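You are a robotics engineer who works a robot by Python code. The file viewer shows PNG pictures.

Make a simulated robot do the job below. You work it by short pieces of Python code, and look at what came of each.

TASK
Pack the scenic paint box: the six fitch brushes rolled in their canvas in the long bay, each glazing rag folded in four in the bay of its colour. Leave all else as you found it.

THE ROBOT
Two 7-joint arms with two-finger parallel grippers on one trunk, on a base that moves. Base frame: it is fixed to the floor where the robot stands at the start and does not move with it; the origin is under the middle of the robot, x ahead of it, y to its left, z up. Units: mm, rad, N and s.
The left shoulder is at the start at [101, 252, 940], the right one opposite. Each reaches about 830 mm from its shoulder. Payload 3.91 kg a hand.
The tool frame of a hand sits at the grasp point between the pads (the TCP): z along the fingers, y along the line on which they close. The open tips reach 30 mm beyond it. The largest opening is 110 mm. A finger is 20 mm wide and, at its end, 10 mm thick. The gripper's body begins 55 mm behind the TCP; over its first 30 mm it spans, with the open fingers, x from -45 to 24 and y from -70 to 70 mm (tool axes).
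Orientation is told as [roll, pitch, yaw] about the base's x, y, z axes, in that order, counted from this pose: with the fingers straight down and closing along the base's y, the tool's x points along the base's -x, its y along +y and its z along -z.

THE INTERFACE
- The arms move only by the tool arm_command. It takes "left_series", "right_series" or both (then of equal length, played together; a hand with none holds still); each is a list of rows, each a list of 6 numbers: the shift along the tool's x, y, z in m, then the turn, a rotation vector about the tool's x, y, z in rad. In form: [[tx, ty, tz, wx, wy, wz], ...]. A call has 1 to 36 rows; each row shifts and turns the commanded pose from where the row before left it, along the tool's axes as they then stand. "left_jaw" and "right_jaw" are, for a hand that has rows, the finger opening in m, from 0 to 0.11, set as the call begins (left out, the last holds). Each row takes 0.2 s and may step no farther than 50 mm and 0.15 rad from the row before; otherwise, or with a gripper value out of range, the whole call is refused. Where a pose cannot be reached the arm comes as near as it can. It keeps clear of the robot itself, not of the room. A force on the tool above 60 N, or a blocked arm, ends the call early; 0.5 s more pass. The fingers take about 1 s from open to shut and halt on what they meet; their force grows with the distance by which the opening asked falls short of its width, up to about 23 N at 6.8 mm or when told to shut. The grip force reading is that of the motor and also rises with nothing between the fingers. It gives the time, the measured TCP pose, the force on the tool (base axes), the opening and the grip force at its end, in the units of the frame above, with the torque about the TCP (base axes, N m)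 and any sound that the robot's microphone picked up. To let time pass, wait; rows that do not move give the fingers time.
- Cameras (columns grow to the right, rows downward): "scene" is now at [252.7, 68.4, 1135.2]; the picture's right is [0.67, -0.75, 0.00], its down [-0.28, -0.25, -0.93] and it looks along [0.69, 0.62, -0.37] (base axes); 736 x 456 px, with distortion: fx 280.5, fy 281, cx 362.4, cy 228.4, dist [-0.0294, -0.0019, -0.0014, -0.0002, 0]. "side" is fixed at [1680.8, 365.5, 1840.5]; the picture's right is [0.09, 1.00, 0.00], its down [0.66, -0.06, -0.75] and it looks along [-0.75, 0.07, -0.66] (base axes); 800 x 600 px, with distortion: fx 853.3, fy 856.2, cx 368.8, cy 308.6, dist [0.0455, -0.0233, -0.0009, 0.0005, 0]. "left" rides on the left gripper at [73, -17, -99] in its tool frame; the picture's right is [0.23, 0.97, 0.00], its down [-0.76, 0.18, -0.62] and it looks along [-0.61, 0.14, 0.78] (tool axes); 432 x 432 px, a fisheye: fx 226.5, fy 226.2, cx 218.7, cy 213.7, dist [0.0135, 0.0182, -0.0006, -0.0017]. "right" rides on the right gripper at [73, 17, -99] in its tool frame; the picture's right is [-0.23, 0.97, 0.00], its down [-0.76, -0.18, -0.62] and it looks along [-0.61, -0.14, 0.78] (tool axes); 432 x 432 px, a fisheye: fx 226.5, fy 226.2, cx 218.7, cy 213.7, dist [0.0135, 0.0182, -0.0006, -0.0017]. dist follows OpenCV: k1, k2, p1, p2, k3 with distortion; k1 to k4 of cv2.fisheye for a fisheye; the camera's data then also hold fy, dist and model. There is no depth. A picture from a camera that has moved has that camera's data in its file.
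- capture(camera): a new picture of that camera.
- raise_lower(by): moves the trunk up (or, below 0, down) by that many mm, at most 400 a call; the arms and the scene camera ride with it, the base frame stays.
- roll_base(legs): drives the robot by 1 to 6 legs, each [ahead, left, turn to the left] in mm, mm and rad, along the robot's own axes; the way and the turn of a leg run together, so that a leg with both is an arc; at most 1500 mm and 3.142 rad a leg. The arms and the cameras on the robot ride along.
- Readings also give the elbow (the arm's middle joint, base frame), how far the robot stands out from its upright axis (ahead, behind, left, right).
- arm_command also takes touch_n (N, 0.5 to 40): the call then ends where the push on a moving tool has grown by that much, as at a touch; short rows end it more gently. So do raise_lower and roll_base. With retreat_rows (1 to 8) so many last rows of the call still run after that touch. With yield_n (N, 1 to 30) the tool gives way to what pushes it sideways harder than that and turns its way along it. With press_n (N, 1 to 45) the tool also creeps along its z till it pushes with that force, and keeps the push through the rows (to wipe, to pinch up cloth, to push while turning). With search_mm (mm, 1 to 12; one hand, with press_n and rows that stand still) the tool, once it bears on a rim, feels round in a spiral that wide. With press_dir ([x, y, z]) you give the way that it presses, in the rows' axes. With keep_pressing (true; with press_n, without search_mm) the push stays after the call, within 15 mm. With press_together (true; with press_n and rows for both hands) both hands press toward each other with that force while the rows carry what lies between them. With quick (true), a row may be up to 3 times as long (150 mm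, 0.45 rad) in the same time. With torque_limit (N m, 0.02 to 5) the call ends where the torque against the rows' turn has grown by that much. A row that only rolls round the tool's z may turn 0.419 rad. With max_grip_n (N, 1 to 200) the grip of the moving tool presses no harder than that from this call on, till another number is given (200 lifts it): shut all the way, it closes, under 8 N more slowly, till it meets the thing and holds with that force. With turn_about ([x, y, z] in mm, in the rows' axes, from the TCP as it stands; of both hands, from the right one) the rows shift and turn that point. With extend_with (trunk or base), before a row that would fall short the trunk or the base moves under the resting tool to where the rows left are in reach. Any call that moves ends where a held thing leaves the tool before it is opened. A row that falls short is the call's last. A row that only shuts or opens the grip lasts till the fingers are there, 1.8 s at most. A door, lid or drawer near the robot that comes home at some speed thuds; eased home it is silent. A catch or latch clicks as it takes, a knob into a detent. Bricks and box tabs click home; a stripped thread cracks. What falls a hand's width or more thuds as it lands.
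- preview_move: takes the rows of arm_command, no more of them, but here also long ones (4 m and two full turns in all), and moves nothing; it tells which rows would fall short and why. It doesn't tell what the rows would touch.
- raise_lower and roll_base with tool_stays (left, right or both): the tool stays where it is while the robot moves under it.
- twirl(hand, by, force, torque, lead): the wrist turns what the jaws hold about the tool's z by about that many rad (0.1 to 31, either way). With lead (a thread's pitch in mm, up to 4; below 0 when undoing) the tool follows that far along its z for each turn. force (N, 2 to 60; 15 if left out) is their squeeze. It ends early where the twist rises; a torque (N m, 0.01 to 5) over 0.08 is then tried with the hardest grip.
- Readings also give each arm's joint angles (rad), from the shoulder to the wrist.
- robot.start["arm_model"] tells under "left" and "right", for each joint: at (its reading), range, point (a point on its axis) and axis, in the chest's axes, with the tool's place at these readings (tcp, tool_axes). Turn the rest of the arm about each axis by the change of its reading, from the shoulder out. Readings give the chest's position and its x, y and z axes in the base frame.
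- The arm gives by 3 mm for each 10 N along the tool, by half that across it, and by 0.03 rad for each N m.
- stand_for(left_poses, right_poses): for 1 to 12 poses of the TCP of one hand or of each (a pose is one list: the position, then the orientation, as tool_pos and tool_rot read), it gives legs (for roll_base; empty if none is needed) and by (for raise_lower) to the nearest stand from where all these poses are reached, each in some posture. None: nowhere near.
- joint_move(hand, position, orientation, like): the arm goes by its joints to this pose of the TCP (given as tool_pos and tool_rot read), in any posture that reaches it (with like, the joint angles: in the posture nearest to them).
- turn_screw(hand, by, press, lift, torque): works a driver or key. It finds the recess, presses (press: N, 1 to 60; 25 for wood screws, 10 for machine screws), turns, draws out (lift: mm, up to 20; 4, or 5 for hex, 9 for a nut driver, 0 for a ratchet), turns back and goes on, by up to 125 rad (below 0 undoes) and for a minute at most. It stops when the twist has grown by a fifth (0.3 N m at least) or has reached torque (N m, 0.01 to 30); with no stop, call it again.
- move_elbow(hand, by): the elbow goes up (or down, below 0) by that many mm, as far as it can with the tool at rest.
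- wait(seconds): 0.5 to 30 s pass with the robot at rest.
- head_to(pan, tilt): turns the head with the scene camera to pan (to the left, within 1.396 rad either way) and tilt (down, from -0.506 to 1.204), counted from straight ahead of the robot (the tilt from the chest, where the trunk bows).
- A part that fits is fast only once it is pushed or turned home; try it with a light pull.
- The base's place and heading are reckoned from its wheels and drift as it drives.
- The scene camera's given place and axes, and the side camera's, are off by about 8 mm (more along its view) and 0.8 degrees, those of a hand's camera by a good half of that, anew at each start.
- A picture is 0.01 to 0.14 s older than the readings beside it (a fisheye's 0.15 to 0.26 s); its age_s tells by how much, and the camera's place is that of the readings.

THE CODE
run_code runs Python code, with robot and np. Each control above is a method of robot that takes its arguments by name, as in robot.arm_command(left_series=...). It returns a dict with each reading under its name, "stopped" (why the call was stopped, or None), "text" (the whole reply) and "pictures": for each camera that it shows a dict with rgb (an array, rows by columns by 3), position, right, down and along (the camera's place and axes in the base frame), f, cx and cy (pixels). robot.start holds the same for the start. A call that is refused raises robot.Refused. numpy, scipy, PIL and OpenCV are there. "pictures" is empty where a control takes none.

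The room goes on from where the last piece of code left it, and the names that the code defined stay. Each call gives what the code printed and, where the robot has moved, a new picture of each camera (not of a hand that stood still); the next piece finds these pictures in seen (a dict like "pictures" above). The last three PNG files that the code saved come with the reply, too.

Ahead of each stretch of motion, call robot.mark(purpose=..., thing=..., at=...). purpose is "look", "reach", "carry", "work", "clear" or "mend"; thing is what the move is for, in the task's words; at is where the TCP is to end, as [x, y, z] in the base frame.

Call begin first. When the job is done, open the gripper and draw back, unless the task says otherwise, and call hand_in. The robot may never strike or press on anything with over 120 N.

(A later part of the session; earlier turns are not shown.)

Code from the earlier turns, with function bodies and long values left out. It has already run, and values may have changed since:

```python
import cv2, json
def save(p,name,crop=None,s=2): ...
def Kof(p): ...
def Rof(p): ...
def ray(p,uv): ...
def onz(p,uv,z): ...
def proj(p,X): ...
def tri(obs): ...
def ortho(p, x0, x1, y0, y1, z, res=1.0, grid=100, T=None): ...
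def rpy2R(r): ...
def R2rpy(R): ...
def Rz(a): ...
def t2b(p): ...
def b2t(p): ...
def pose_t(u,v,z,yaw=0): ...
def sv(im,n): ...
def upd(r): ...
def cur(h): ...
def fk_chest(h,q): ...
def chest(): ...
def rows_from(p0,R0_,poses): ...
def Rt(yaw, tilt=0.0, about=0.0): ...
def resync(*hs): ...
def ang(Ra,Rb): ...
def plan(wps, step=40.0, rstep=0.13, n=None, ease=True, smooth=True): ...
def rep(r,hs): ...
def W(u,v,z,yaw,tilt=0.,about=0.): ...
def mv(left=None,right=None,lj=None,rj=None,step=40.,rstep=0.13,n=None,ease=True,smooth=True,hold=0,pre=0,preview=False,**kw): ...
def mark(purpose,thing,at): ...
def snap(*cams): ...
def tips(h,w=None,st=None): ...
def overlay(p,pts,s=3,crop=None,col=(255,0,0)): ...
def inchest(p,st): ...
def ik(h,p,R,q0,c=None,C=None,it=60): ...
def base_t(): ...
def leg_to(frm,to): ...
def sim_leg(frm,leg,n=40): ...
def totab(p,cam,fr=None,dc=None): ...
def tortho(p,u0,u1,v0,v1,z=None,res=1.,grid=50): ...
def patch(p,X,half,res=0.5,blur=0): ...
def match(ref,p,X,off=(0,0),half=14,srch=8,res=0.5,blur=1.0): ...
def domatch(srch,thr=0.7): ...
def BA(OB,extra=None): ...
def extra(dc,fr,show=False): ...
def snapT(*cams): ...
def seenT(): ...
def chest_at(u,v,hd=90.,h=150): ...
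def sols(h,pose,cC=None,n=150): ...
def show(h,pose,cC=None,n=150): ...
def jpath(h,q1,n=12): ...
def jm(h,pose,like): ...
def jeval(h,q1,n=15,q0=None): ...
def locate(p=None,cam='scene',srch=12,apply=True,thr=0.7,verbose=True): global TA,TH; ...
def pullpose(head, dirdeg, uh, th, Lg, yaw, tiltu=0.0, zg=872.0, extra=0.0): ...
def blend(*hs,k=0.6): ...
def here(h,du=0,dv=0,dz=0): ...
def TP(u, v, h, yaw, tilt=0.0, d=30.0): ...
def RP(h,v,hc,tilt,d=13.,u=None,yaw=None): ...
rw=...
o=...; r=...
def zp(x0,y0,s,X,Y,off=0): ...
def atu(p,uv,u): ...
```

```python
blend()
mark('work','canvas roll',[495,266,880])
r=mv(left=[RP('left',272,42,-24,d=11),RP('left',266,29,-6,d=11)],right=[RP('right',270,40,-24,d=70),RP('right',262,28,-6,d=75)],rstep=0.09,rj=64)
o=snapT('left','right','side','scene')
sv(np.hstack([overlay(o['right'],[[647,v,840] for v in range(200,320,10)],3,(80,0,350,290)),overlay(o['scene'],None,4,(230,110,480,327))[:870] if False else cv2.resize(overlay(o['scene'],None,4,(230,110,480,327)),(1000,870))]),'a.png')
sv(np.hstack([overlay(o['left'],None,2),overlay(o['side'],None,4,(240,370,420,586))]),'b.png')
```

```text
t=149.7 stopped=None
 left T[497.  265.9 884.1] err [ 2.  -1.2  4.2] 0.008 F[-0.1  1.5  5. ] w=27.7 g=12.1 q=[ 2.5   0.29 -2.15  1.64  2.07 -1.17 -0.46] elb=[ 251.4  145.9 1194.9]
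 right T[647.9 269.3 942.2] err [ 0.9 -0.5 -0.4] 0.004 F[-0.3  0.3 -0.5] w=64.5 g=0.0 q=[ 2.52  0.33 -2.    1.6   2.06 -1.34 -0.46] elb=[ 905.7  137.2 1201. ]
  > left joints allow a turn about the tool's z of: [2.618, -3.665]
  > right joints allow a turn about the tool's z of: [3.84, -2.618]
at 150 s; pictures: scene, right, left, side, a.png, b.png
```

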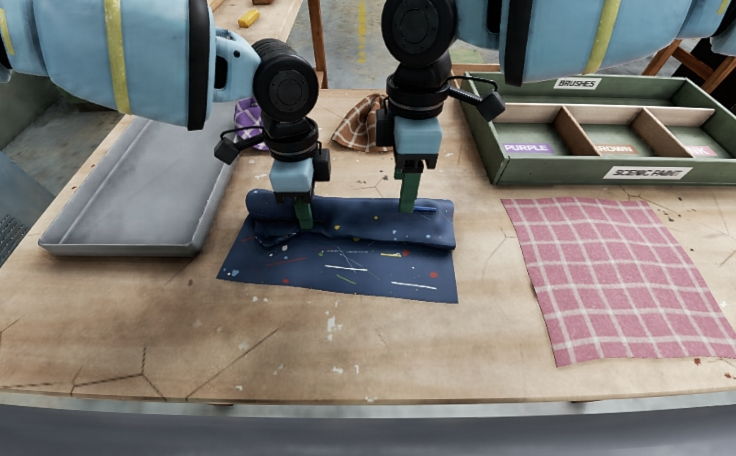

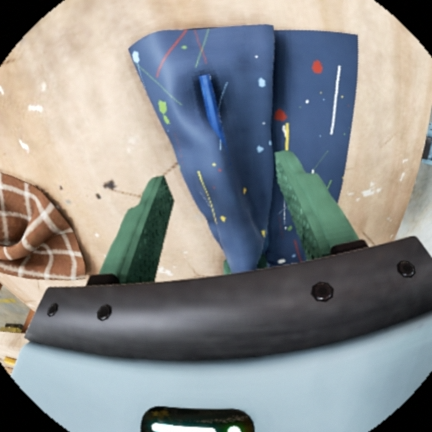

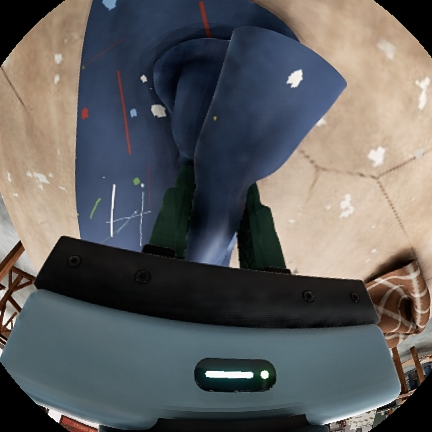

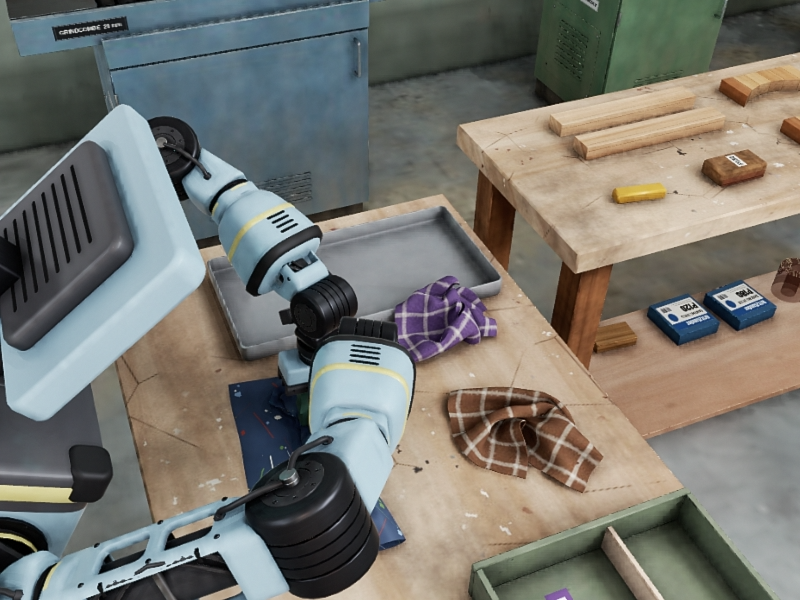

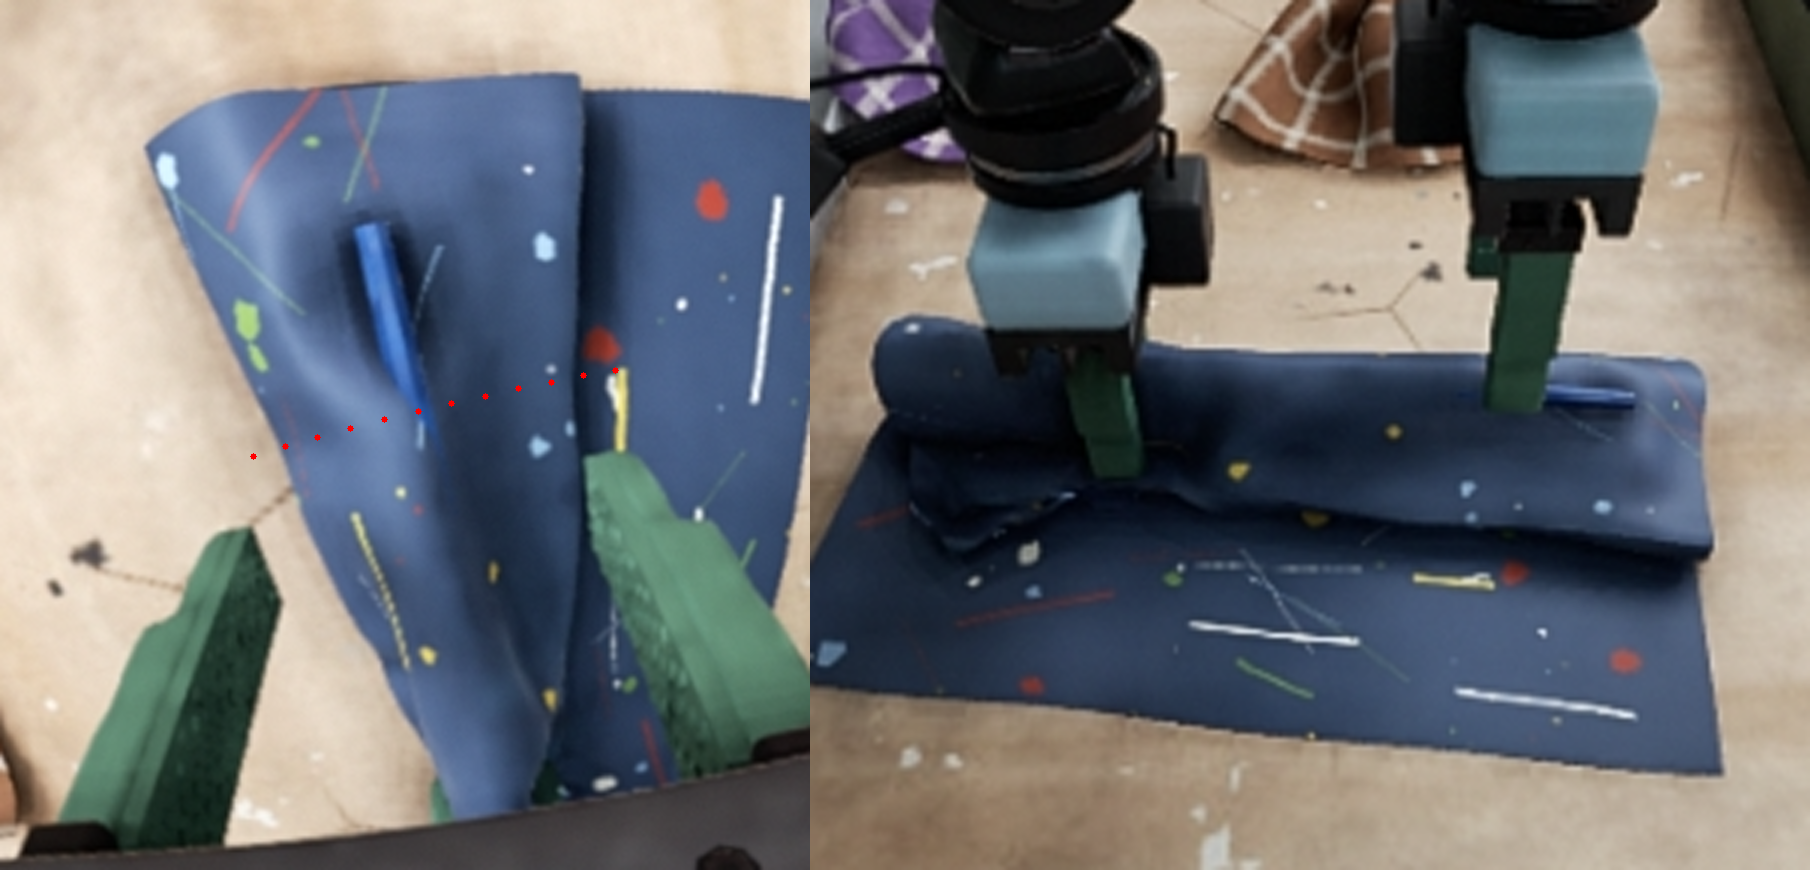

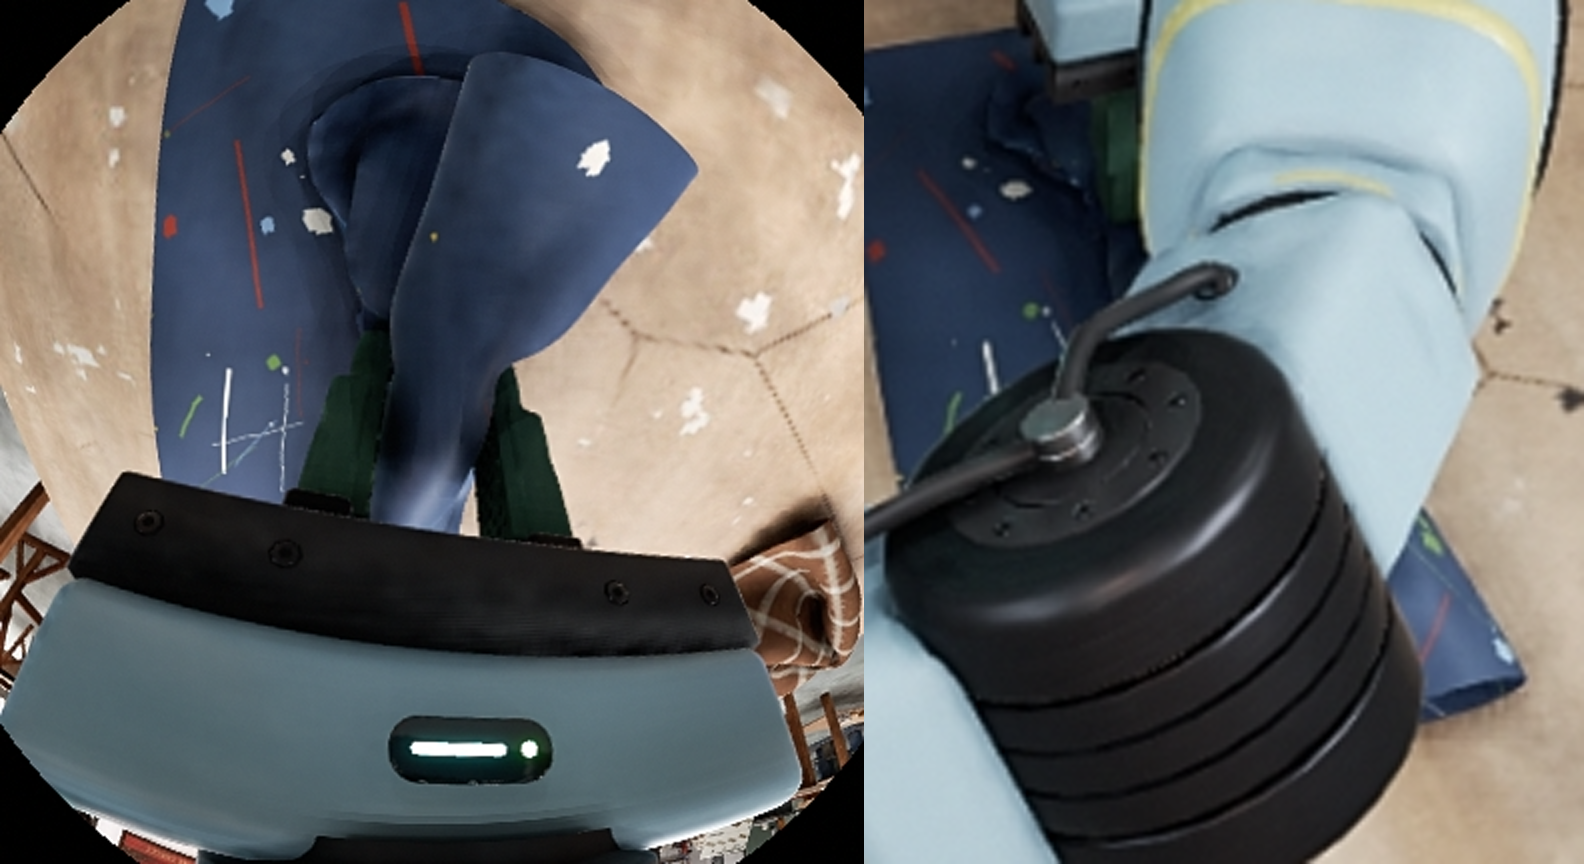

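```python
r=mv(right=[RP('right',269,40,-6,d=11),RP('right',269,27,-6,d=11)],step=16)
r=mv(right=[],rj=0,hold=4,max_grip_n=11)
o=snapT('right','scene')
sv(np.hstack([overlay(o['right'],None,3,(80,0,350,290)),cv2.resize(overlay(o['scene'],None,4,(230,110,480,327)),(1000,870))]),'a.png')
```

```text
t=154.3 stopped=None
 right T[647.5 270.5 878.7] err [0.5 0.3 0.8] 0.005 F[0.8 0.1 4.3] w=64.5 g=0.0 q=[ 2.42  0.31 -2.05  1.6   1.98 -1.24 -0.45] elb=[ 901.7  149.3 1170.9]
  > right joints allow a turn about the tool's z of: [3.665, -2.618]
t=157.4 stopped=None
 right T[648.5 269.2 880.7] err [ 1.5 -0.9  2.8] 0.007 F[ 2.1 -3.5  8.4] w=33.2 g=10.2 q=[ 2.42  0.31 -2.04  1.61  1.98 -1.25 -0.45] elb=[ 901.   154.  1171.2]
  > right joints allow a turn about the tool's z of: [3.665, -2.618]
at 158 s; pictures: scene, right, side, a.png
```

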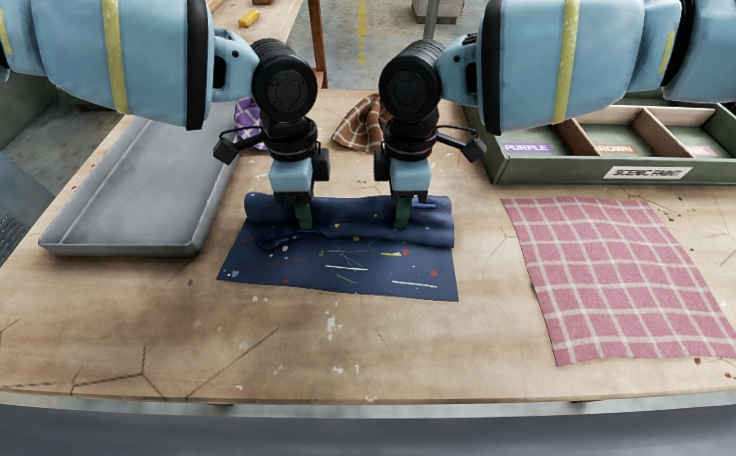

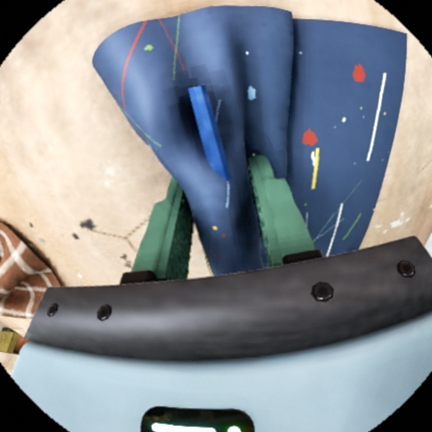

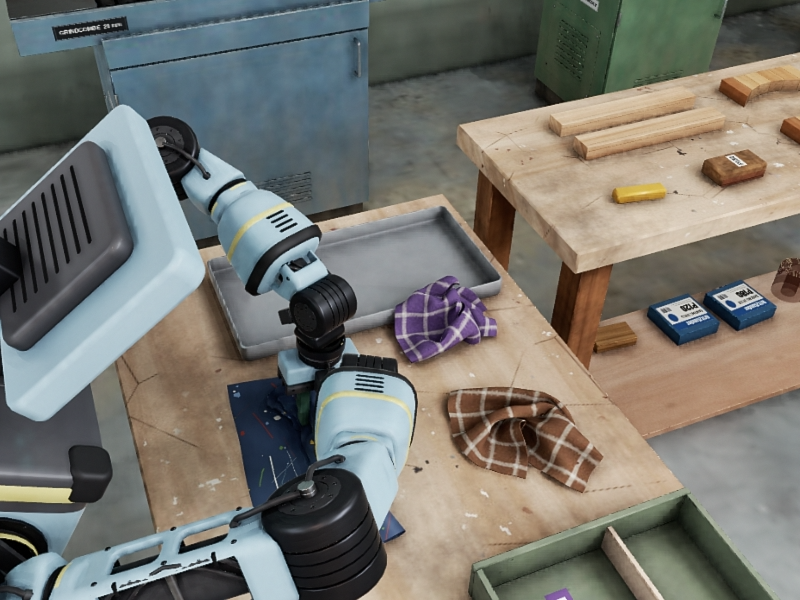

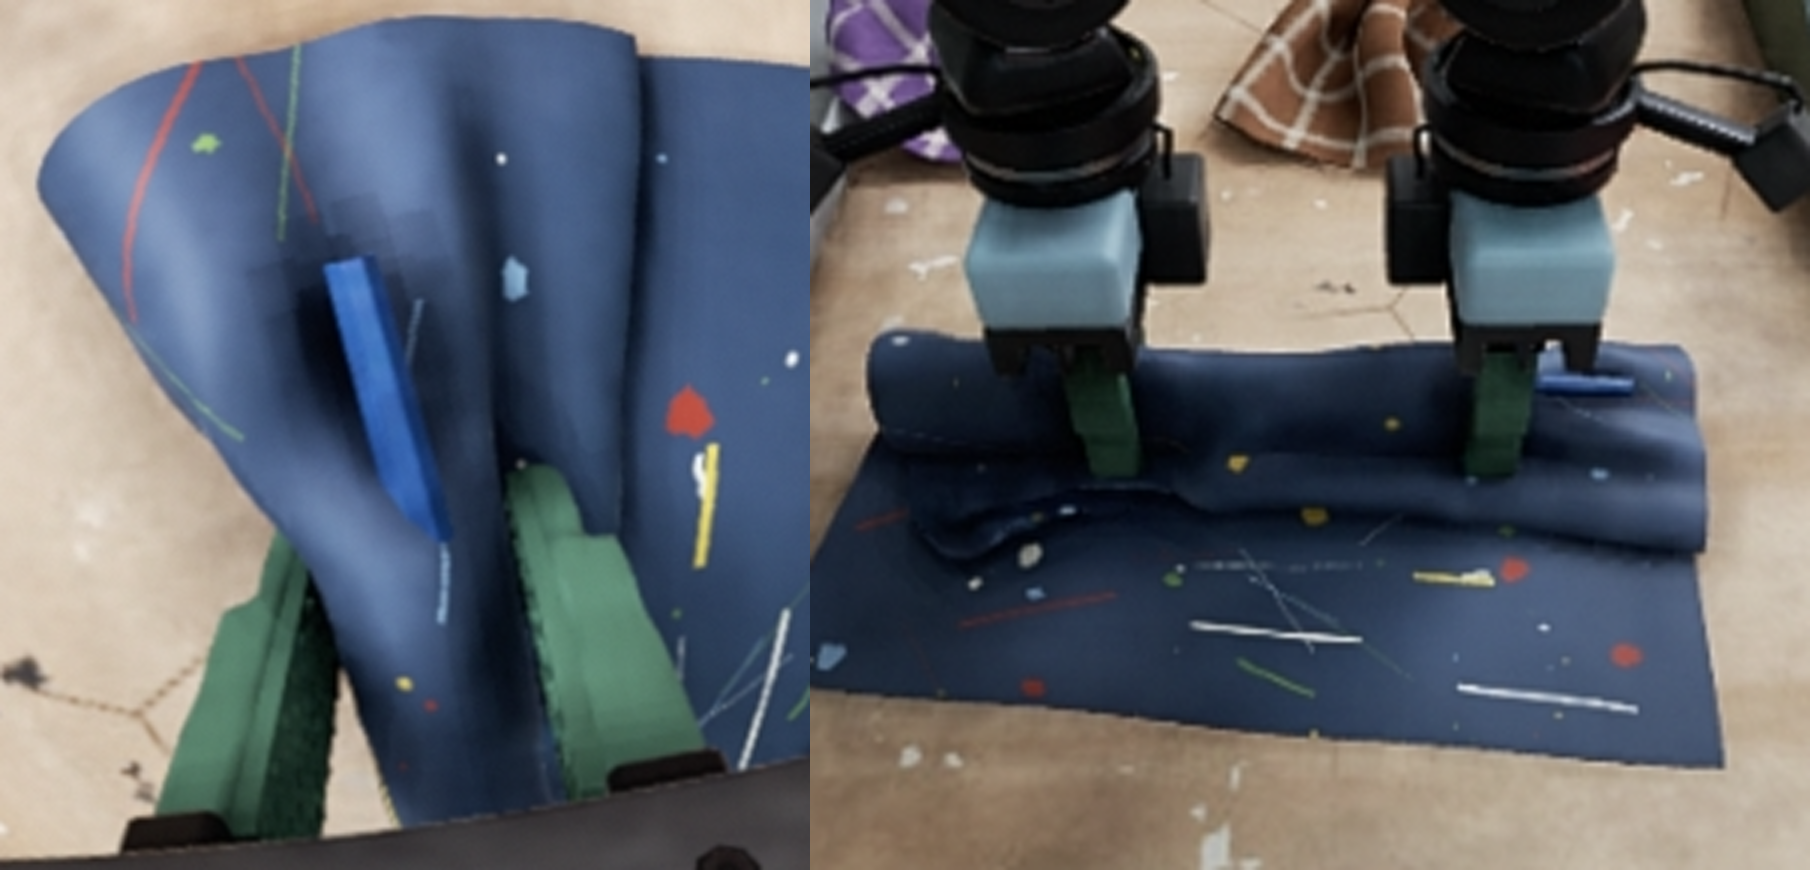

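```python
key=[(268,36,10),(268,38,30),(268,39,48),(268,40,63)]
lw=[RP('left',v,hc,t,d=11) for v,hc,t in key];rw=[RP('right',v+3,hc,t,d=11) for v,hc,t in key]
r=mv(left=lw,right=rw,preview=True,rstep=0.1)
if 'short' not in r['text']:
    r=mv(left=lw,right=rw,rstep=0.1)
    o=snapT('left','right','scene','side')
    sv(np.hstack([overlay(o['left'],None,2,(20,0,400,280)),overlay(o['right'],None,2,(40,0,420,280))]),'a.png')
    sv(np.hstack([overlay(o['scene'],None,4,(230,130,480,330)),overlay(o['side'],None,4,(240,360,420,560))]),'b.png')
```

```text
14 rows: every row is in reach
t=163.8 stopped=None
 left T[495.5 257.  889.4] err [ 0.5 -1.2  4.4] 0.010 F[-2.7 -0.   3.3] w=26.2 g=11.6 q=[ 2.44  0.24 -2.27  2.29  0.45 -1.57  0.77] elb=[ 266.3  158.  1168.6]
 right T[647.5 256.  890.8] err [ 0.5 -5.2  5.8] 0.012 F[ 2.9 -5.5 15.1] w=28.8 g=9.6 q=[ 2.44  0.22 -2.27  2.27  0.46 -1.56  0.77] elb=[ 877.6  155.1 1171.4]
  > left joints allow a turn about the tool's z of: [4.189, -4.189]
  > right joints allow a turn about the tool's z of: [4.189, -4.189]
at 164 s; pictures: scene, right, left, side, a.png, b.png
```

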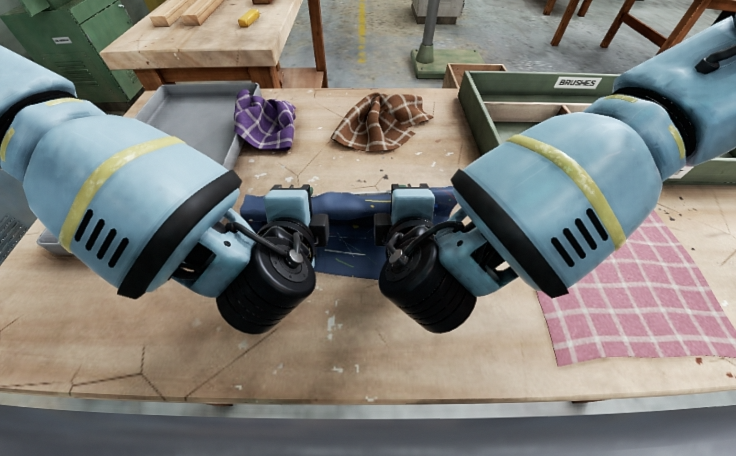

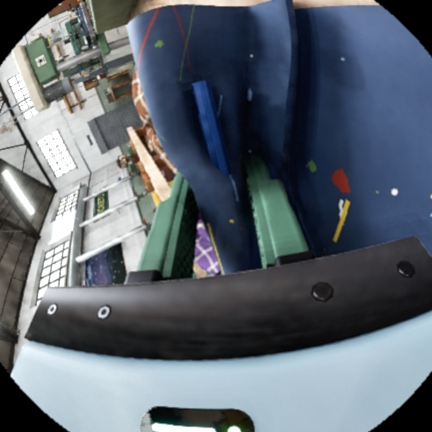

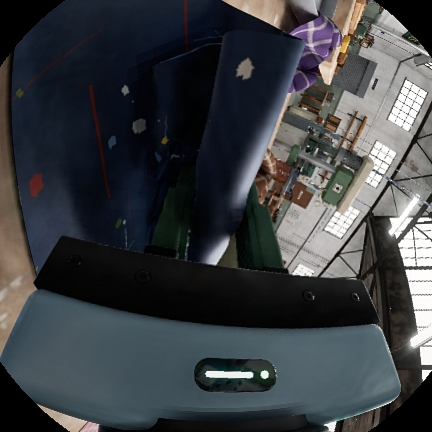

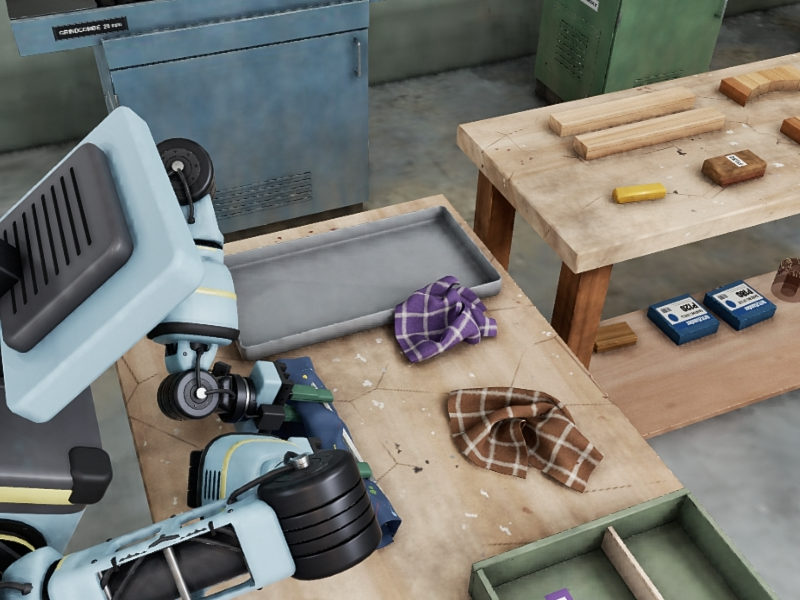

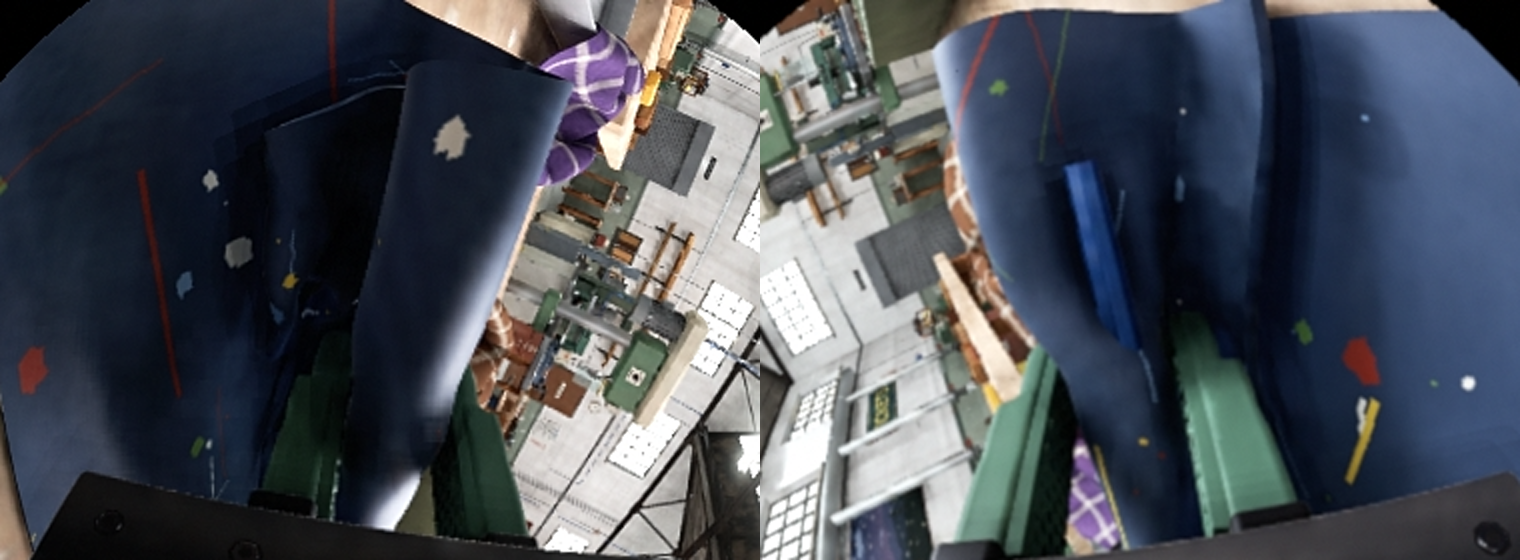

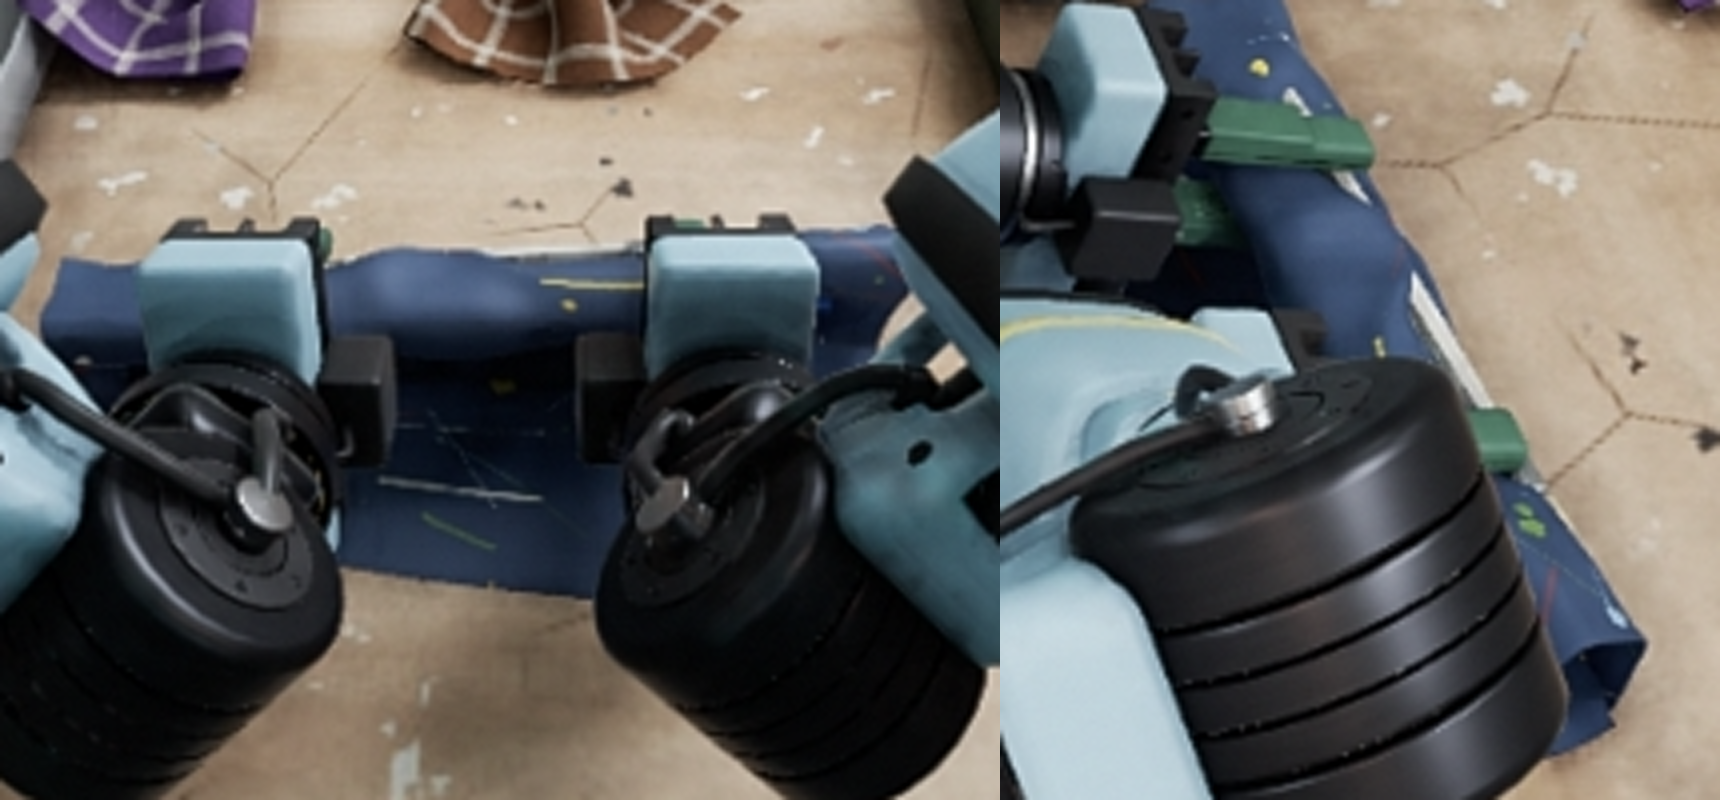

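```python
mark('clear','canvas roll',[495,200,930])
r=mv(left=[RP('left',268,46,63,d=11)],right=[RP('right',268,48,63,d=11)],lj=38,rj=40,hold=1)
lw=[RP('left',268,46,62,d=45),RP('left',268,46,52,d=80),RP('left',266,40,20,d=90),RP('left',264,30,-6,d=88)]
rw=[RP('right',268,48,62,d=45),RP('right',268,48,52,d=80),RP('right',266,40,20,d=90),RP('right',264,30,-6,d=88)]
r=mv(left=lw,right=rw,step=25,rstep=0.14)
o=snapT('left','right','scene','side')
sv(np.hstack([overlay(o['left'],None,3,(60,0,350,280)),overlay(o['right'],None,3,(90,0,350,280))]),'a.png')
sv(np.hstack([overlay(o['scene'],None,4,(230,130,480,330)),overlay(o['side'],None,4,(240,360,420,560))]),'b.png')
```

```text
t=164.9 stopped=None
 left T[495.4 257.5 894. ] err [ 0.4 -0.7  3. ] 0.005 F[ 0.7 -0.   1.6] w=37.9 g=0.2 q=[ 2.44  0.25 -2.26  2.29  0.47 -1.58  0.76] elb=[ 264.9  154.5 1171.8]
 right T[646.9 258.2 893.9] err [-0.1  0.   0.9] 0.006 F[-0.7  0.1  2.5] w=39.2 g=0.1 q=[ 2.44  0.23 -2.26  2.27  0.47 -1.57  0.76] elb=[ 878.2  153.  1172.6]
  > left joints allow a turn about the tool's z of: [4.189, -4.189]
  > right joints allow a turn about the tool's z of: [4.189, -4.189]
t=167.8 stopped=None
 left T[496.4 271.7 959.5] err [ 1.4 -1.5  2. ] 0.005 F[-0.1  0.2 -0.5] w=37.8 g=0.0 q=[ 2.44  0.38 -1.83  1.59  1.97 -1.48 -0.42] elb=[ 225.9  143.5 1180.9]
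 right T[647.7 272.3 955.5] err [ 0.7 -0.9 -2. ] 0.001 F[-0.3 -0.3  0.4] w=39.5 g=0.1 q=[ 2.44  0.35 -1.84  1.58  1.98 -1.47 -0.43] elb=[ 915.6  143.3 1181.6]
  > left joints allow a turn about the tool's z of: [2.618, -3.84]
  > right joints allow a turn about the tool's z of: [3.84, -2.618]
at 168 s; pictures: scene, right, left, side, a.png, b.png
```

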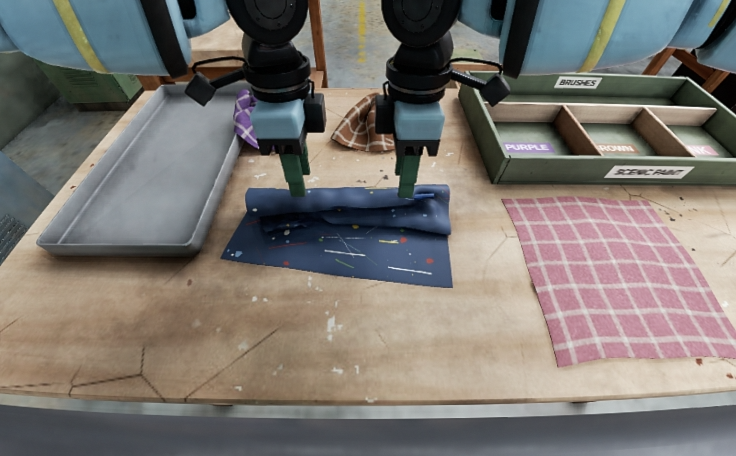

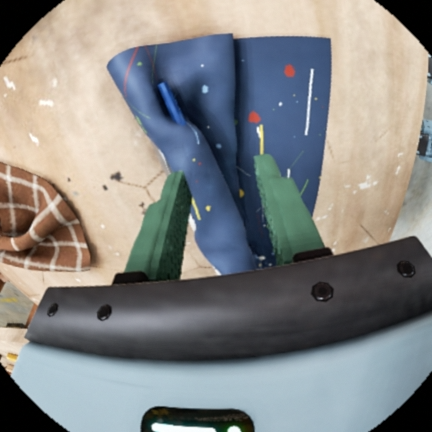

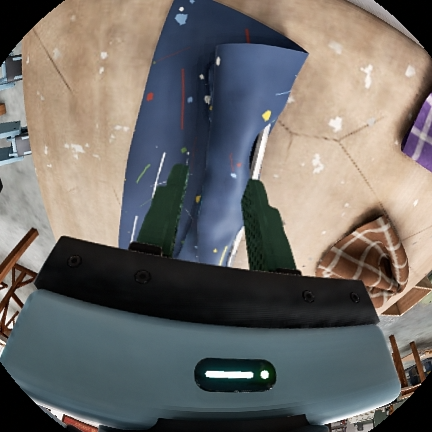

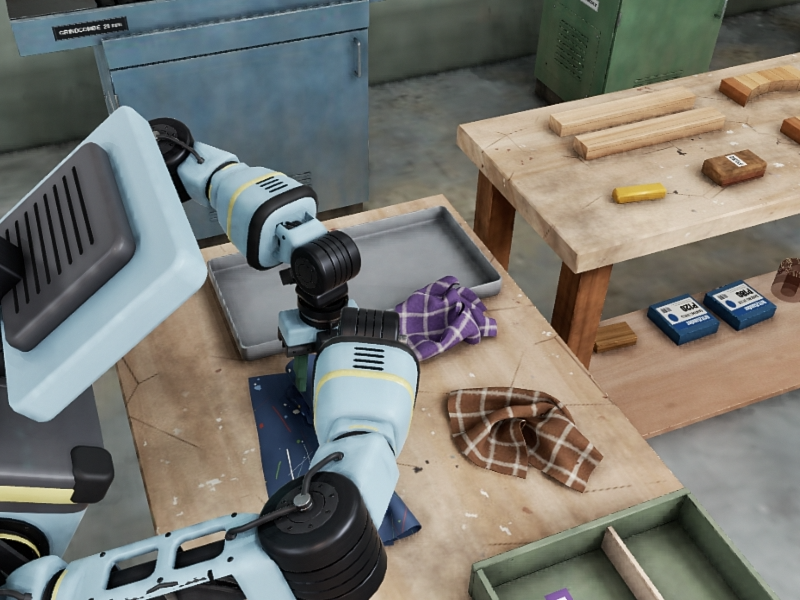

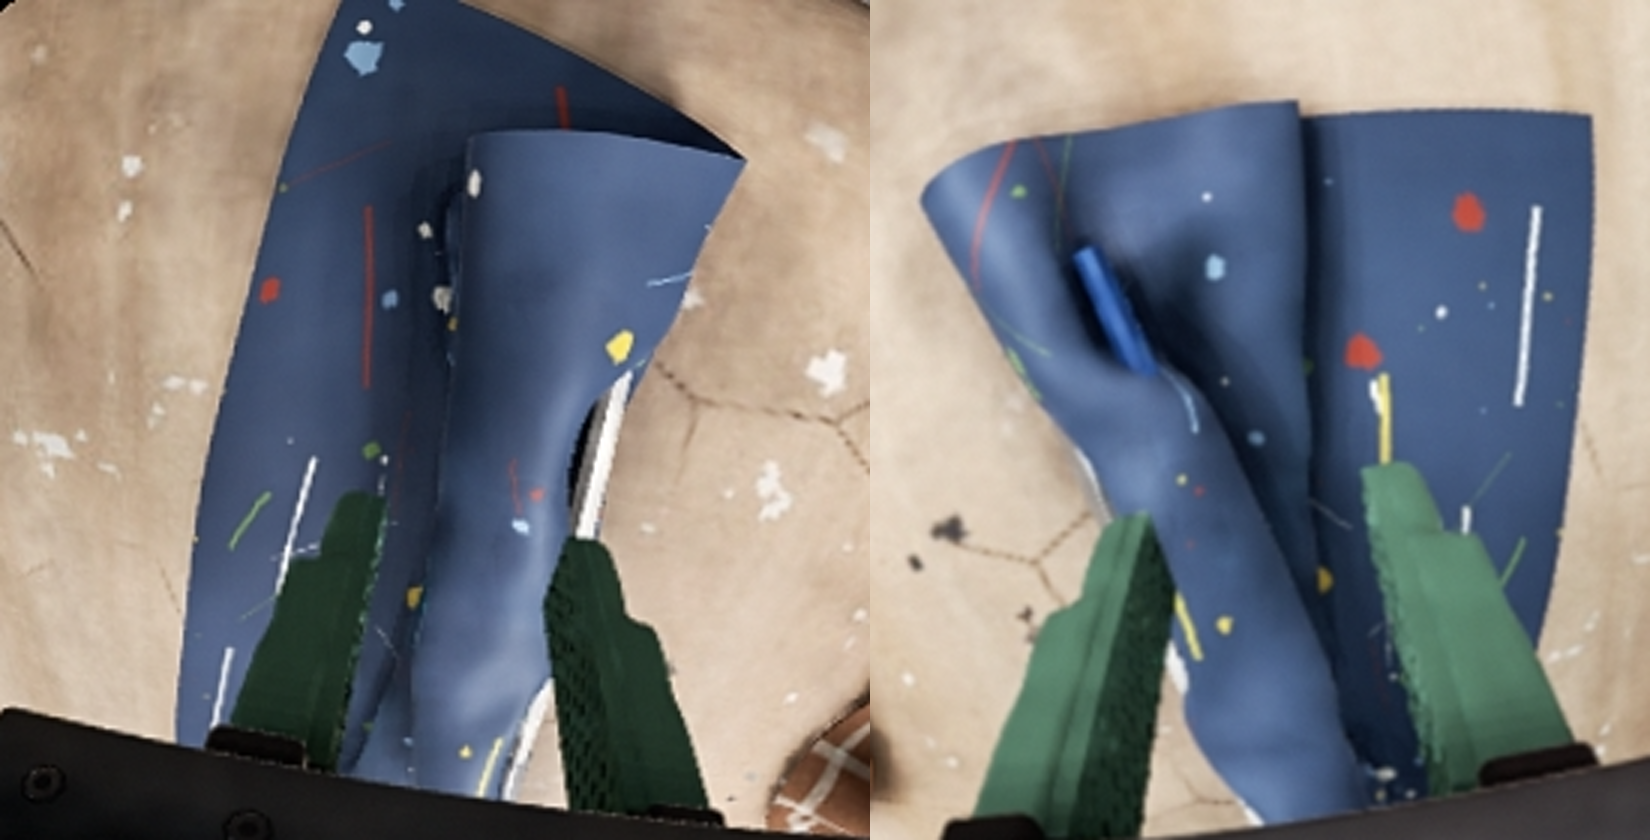

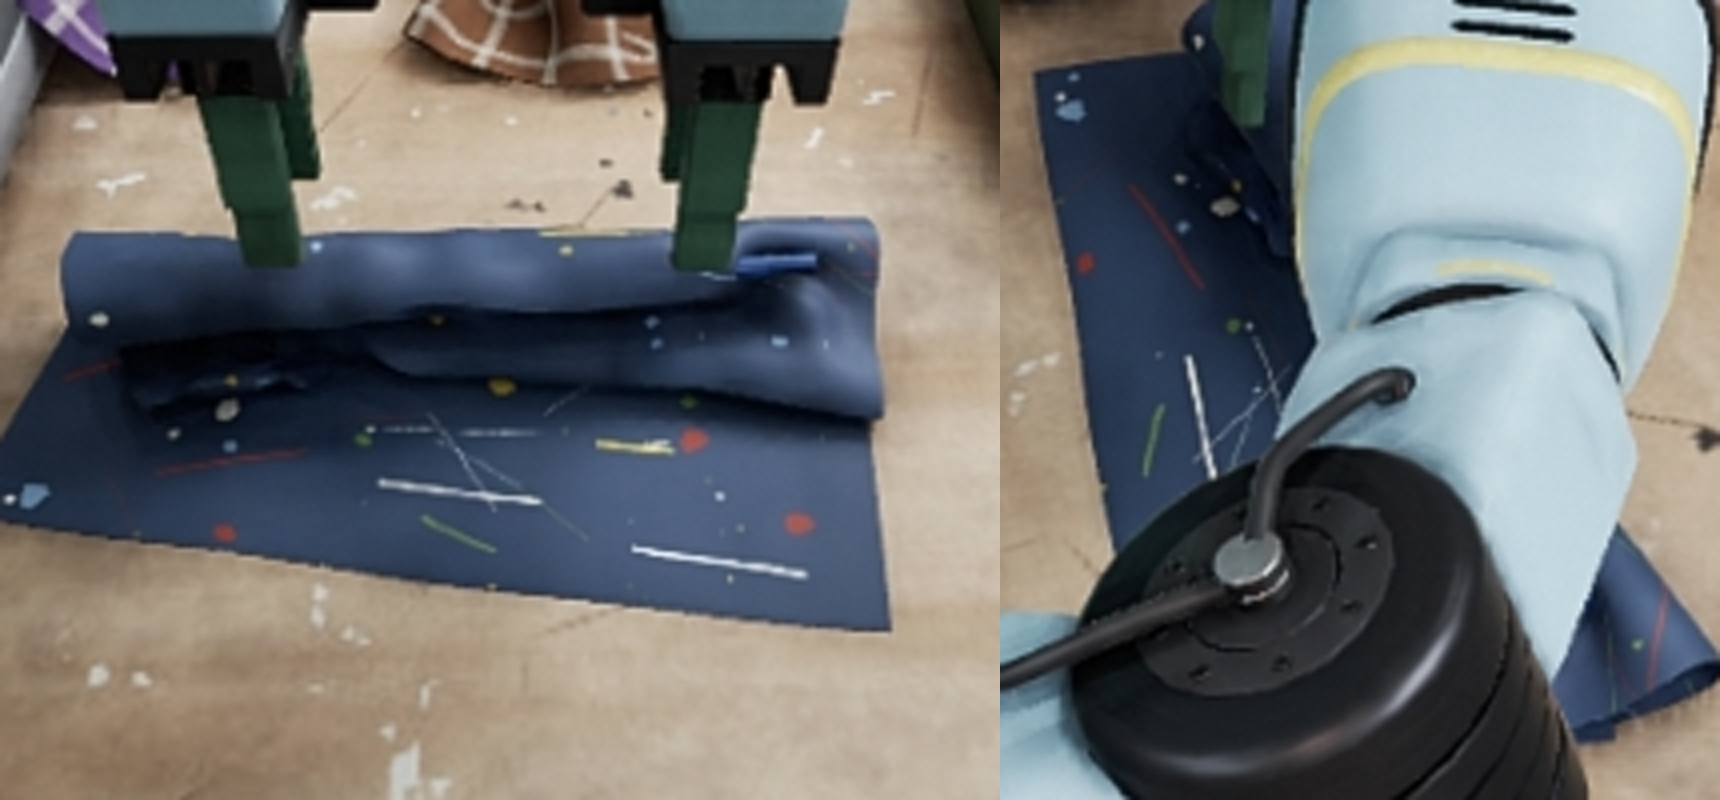

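```python
sv(np.vstack([tortho(o['scene'],360,780,130,340,841,res=0.35,grid=20),]),'a.png')
sv(np.vstack([tortho(o['left'],360,780,130,340,860,res=0.35,grid=20),tortho(o['right'],360,780,130,340,860,res=0.35,grid=20)]),'b.png')
print('white spot L',tri([(o['scene'],zp(230,130,4,99,319)),(o['left'],zp(60,0,3,474,183))]))
print('blue spot L',tri([(o['scene'],zp(230,130,4,317,246)),(o['left'],zp(60,0,3,520,526))]))
print('yellow small',tri([(o['scene'],zp(230,130,4,567,250)),(o['left'],zp(60,0,3,466,752)),(o['right'],zp(90,0,3,1224,624,870))]))
print('blue tip',tri([(o['scene'],zp(230,130,4,816,262)),(o['right'],zp(90,0,3,1084,254,870))]))
print('lightblue R',tri([(o['scene'],zp(230,130,4,780,341)),(o['right'],zp(90,0,3,1215,267,870))]))
print('green R',tri([(o['scene'],zp(230,130,4,852,246)),(o['right'],zp(90,0,3,1019,191,870))]))
```

```text
white spot L (array([421.4, 250.1, 894.1]), [0.8, 0.8])
blue spot L (array([502.9, 282. , 899.6]), [0.6, 0.6])
yellow small (array([601.7, 287.6, 890.7]), [0.6, 0.5, 0.4])
blue tip (array([705.5, 293.3, 878. ]), [1.0, 1.0])
lightblue R (array([690.8, 265.2, 859.9]), [0.0, 0.0])
green R (array([724. , 304.1, 875.4]), [0.1, 0.1])
at 168 s; pictures: a.png, b.png
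```

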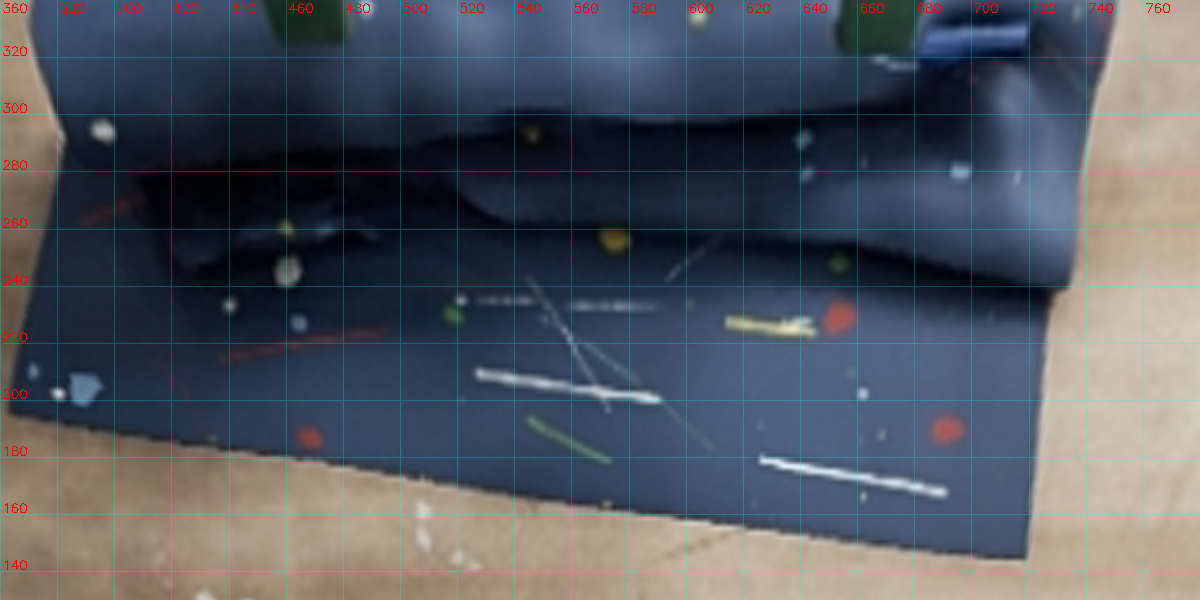

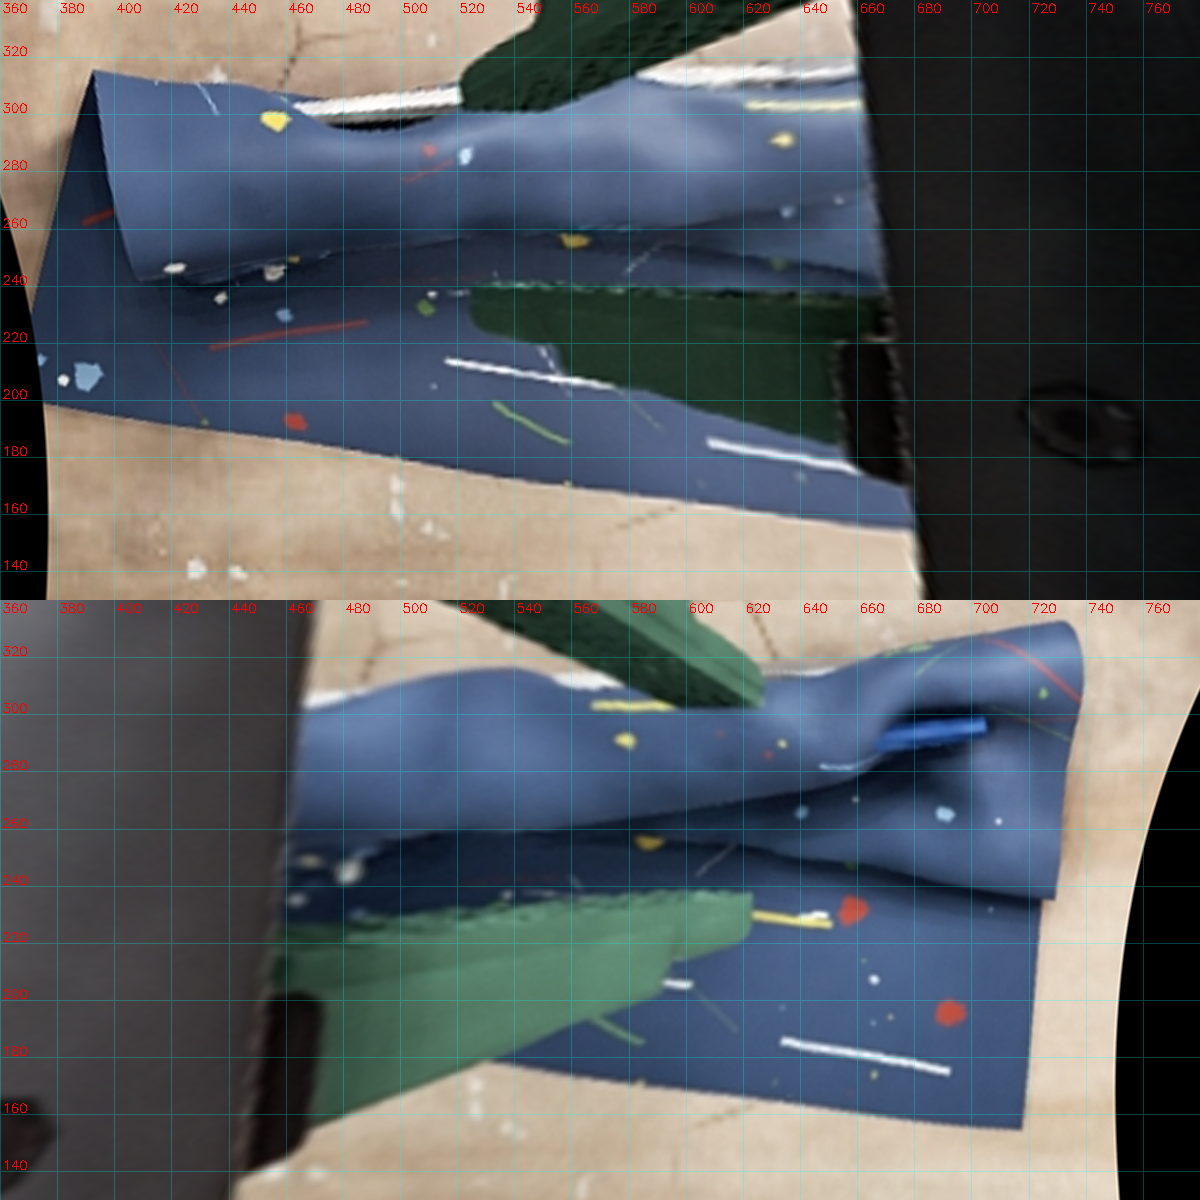

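```python
blend()
mark('mend','canvas',[423,205,871])
lw=[TP(440,215,70,-97),TP(423,204,30,-100),TP(423,204,4,-100)];rw=[TP(660,185,70,86),TP(667,167,30,84),TP(667,167,4,84)]
r=mv(left=lw,right=rw,lj=42,rj=42,step=28,max_grip_n=200)
o=snapT('left','right')
sv(np.hstack([tortho(o['left'],340,500,130,260,841,res=0.25,grid=20),tortho(o['right'],600,760,110,240,841,res=0.25,grid=20)]),'a.png')
```

```text
t=169.6 stopped=None
 left T[422.2 203.6 875.3] err [-0.8 -0.4  1.3] 0.007 F[ 0.4 -0.5  0.2] w=42.1 g=0.0 q=[ 2.38  0.66 -1.95  2.07  1.67 -1.29 -0.38] elb=[ 140.5  112.2 1147.7]
 right T[667.  166.8 873. ] err [ 0.  -0.2 -1. ] 0.002 F[-0.8 -0.1 -0.2] w=41.4 g=0.1 q=[ 2.42  0.48 -1.97  2.12  1.68 -1.22  0.09] elb=[ 956.7  131.  1165. ]
  > left joints allow a turn about the tool's z of: [2.618, -3.491]
  > right joints allow a turn about the tool's z of: [3.142, -2.967]
at 170 s; pictures: scene, right, left, side, a.png
```

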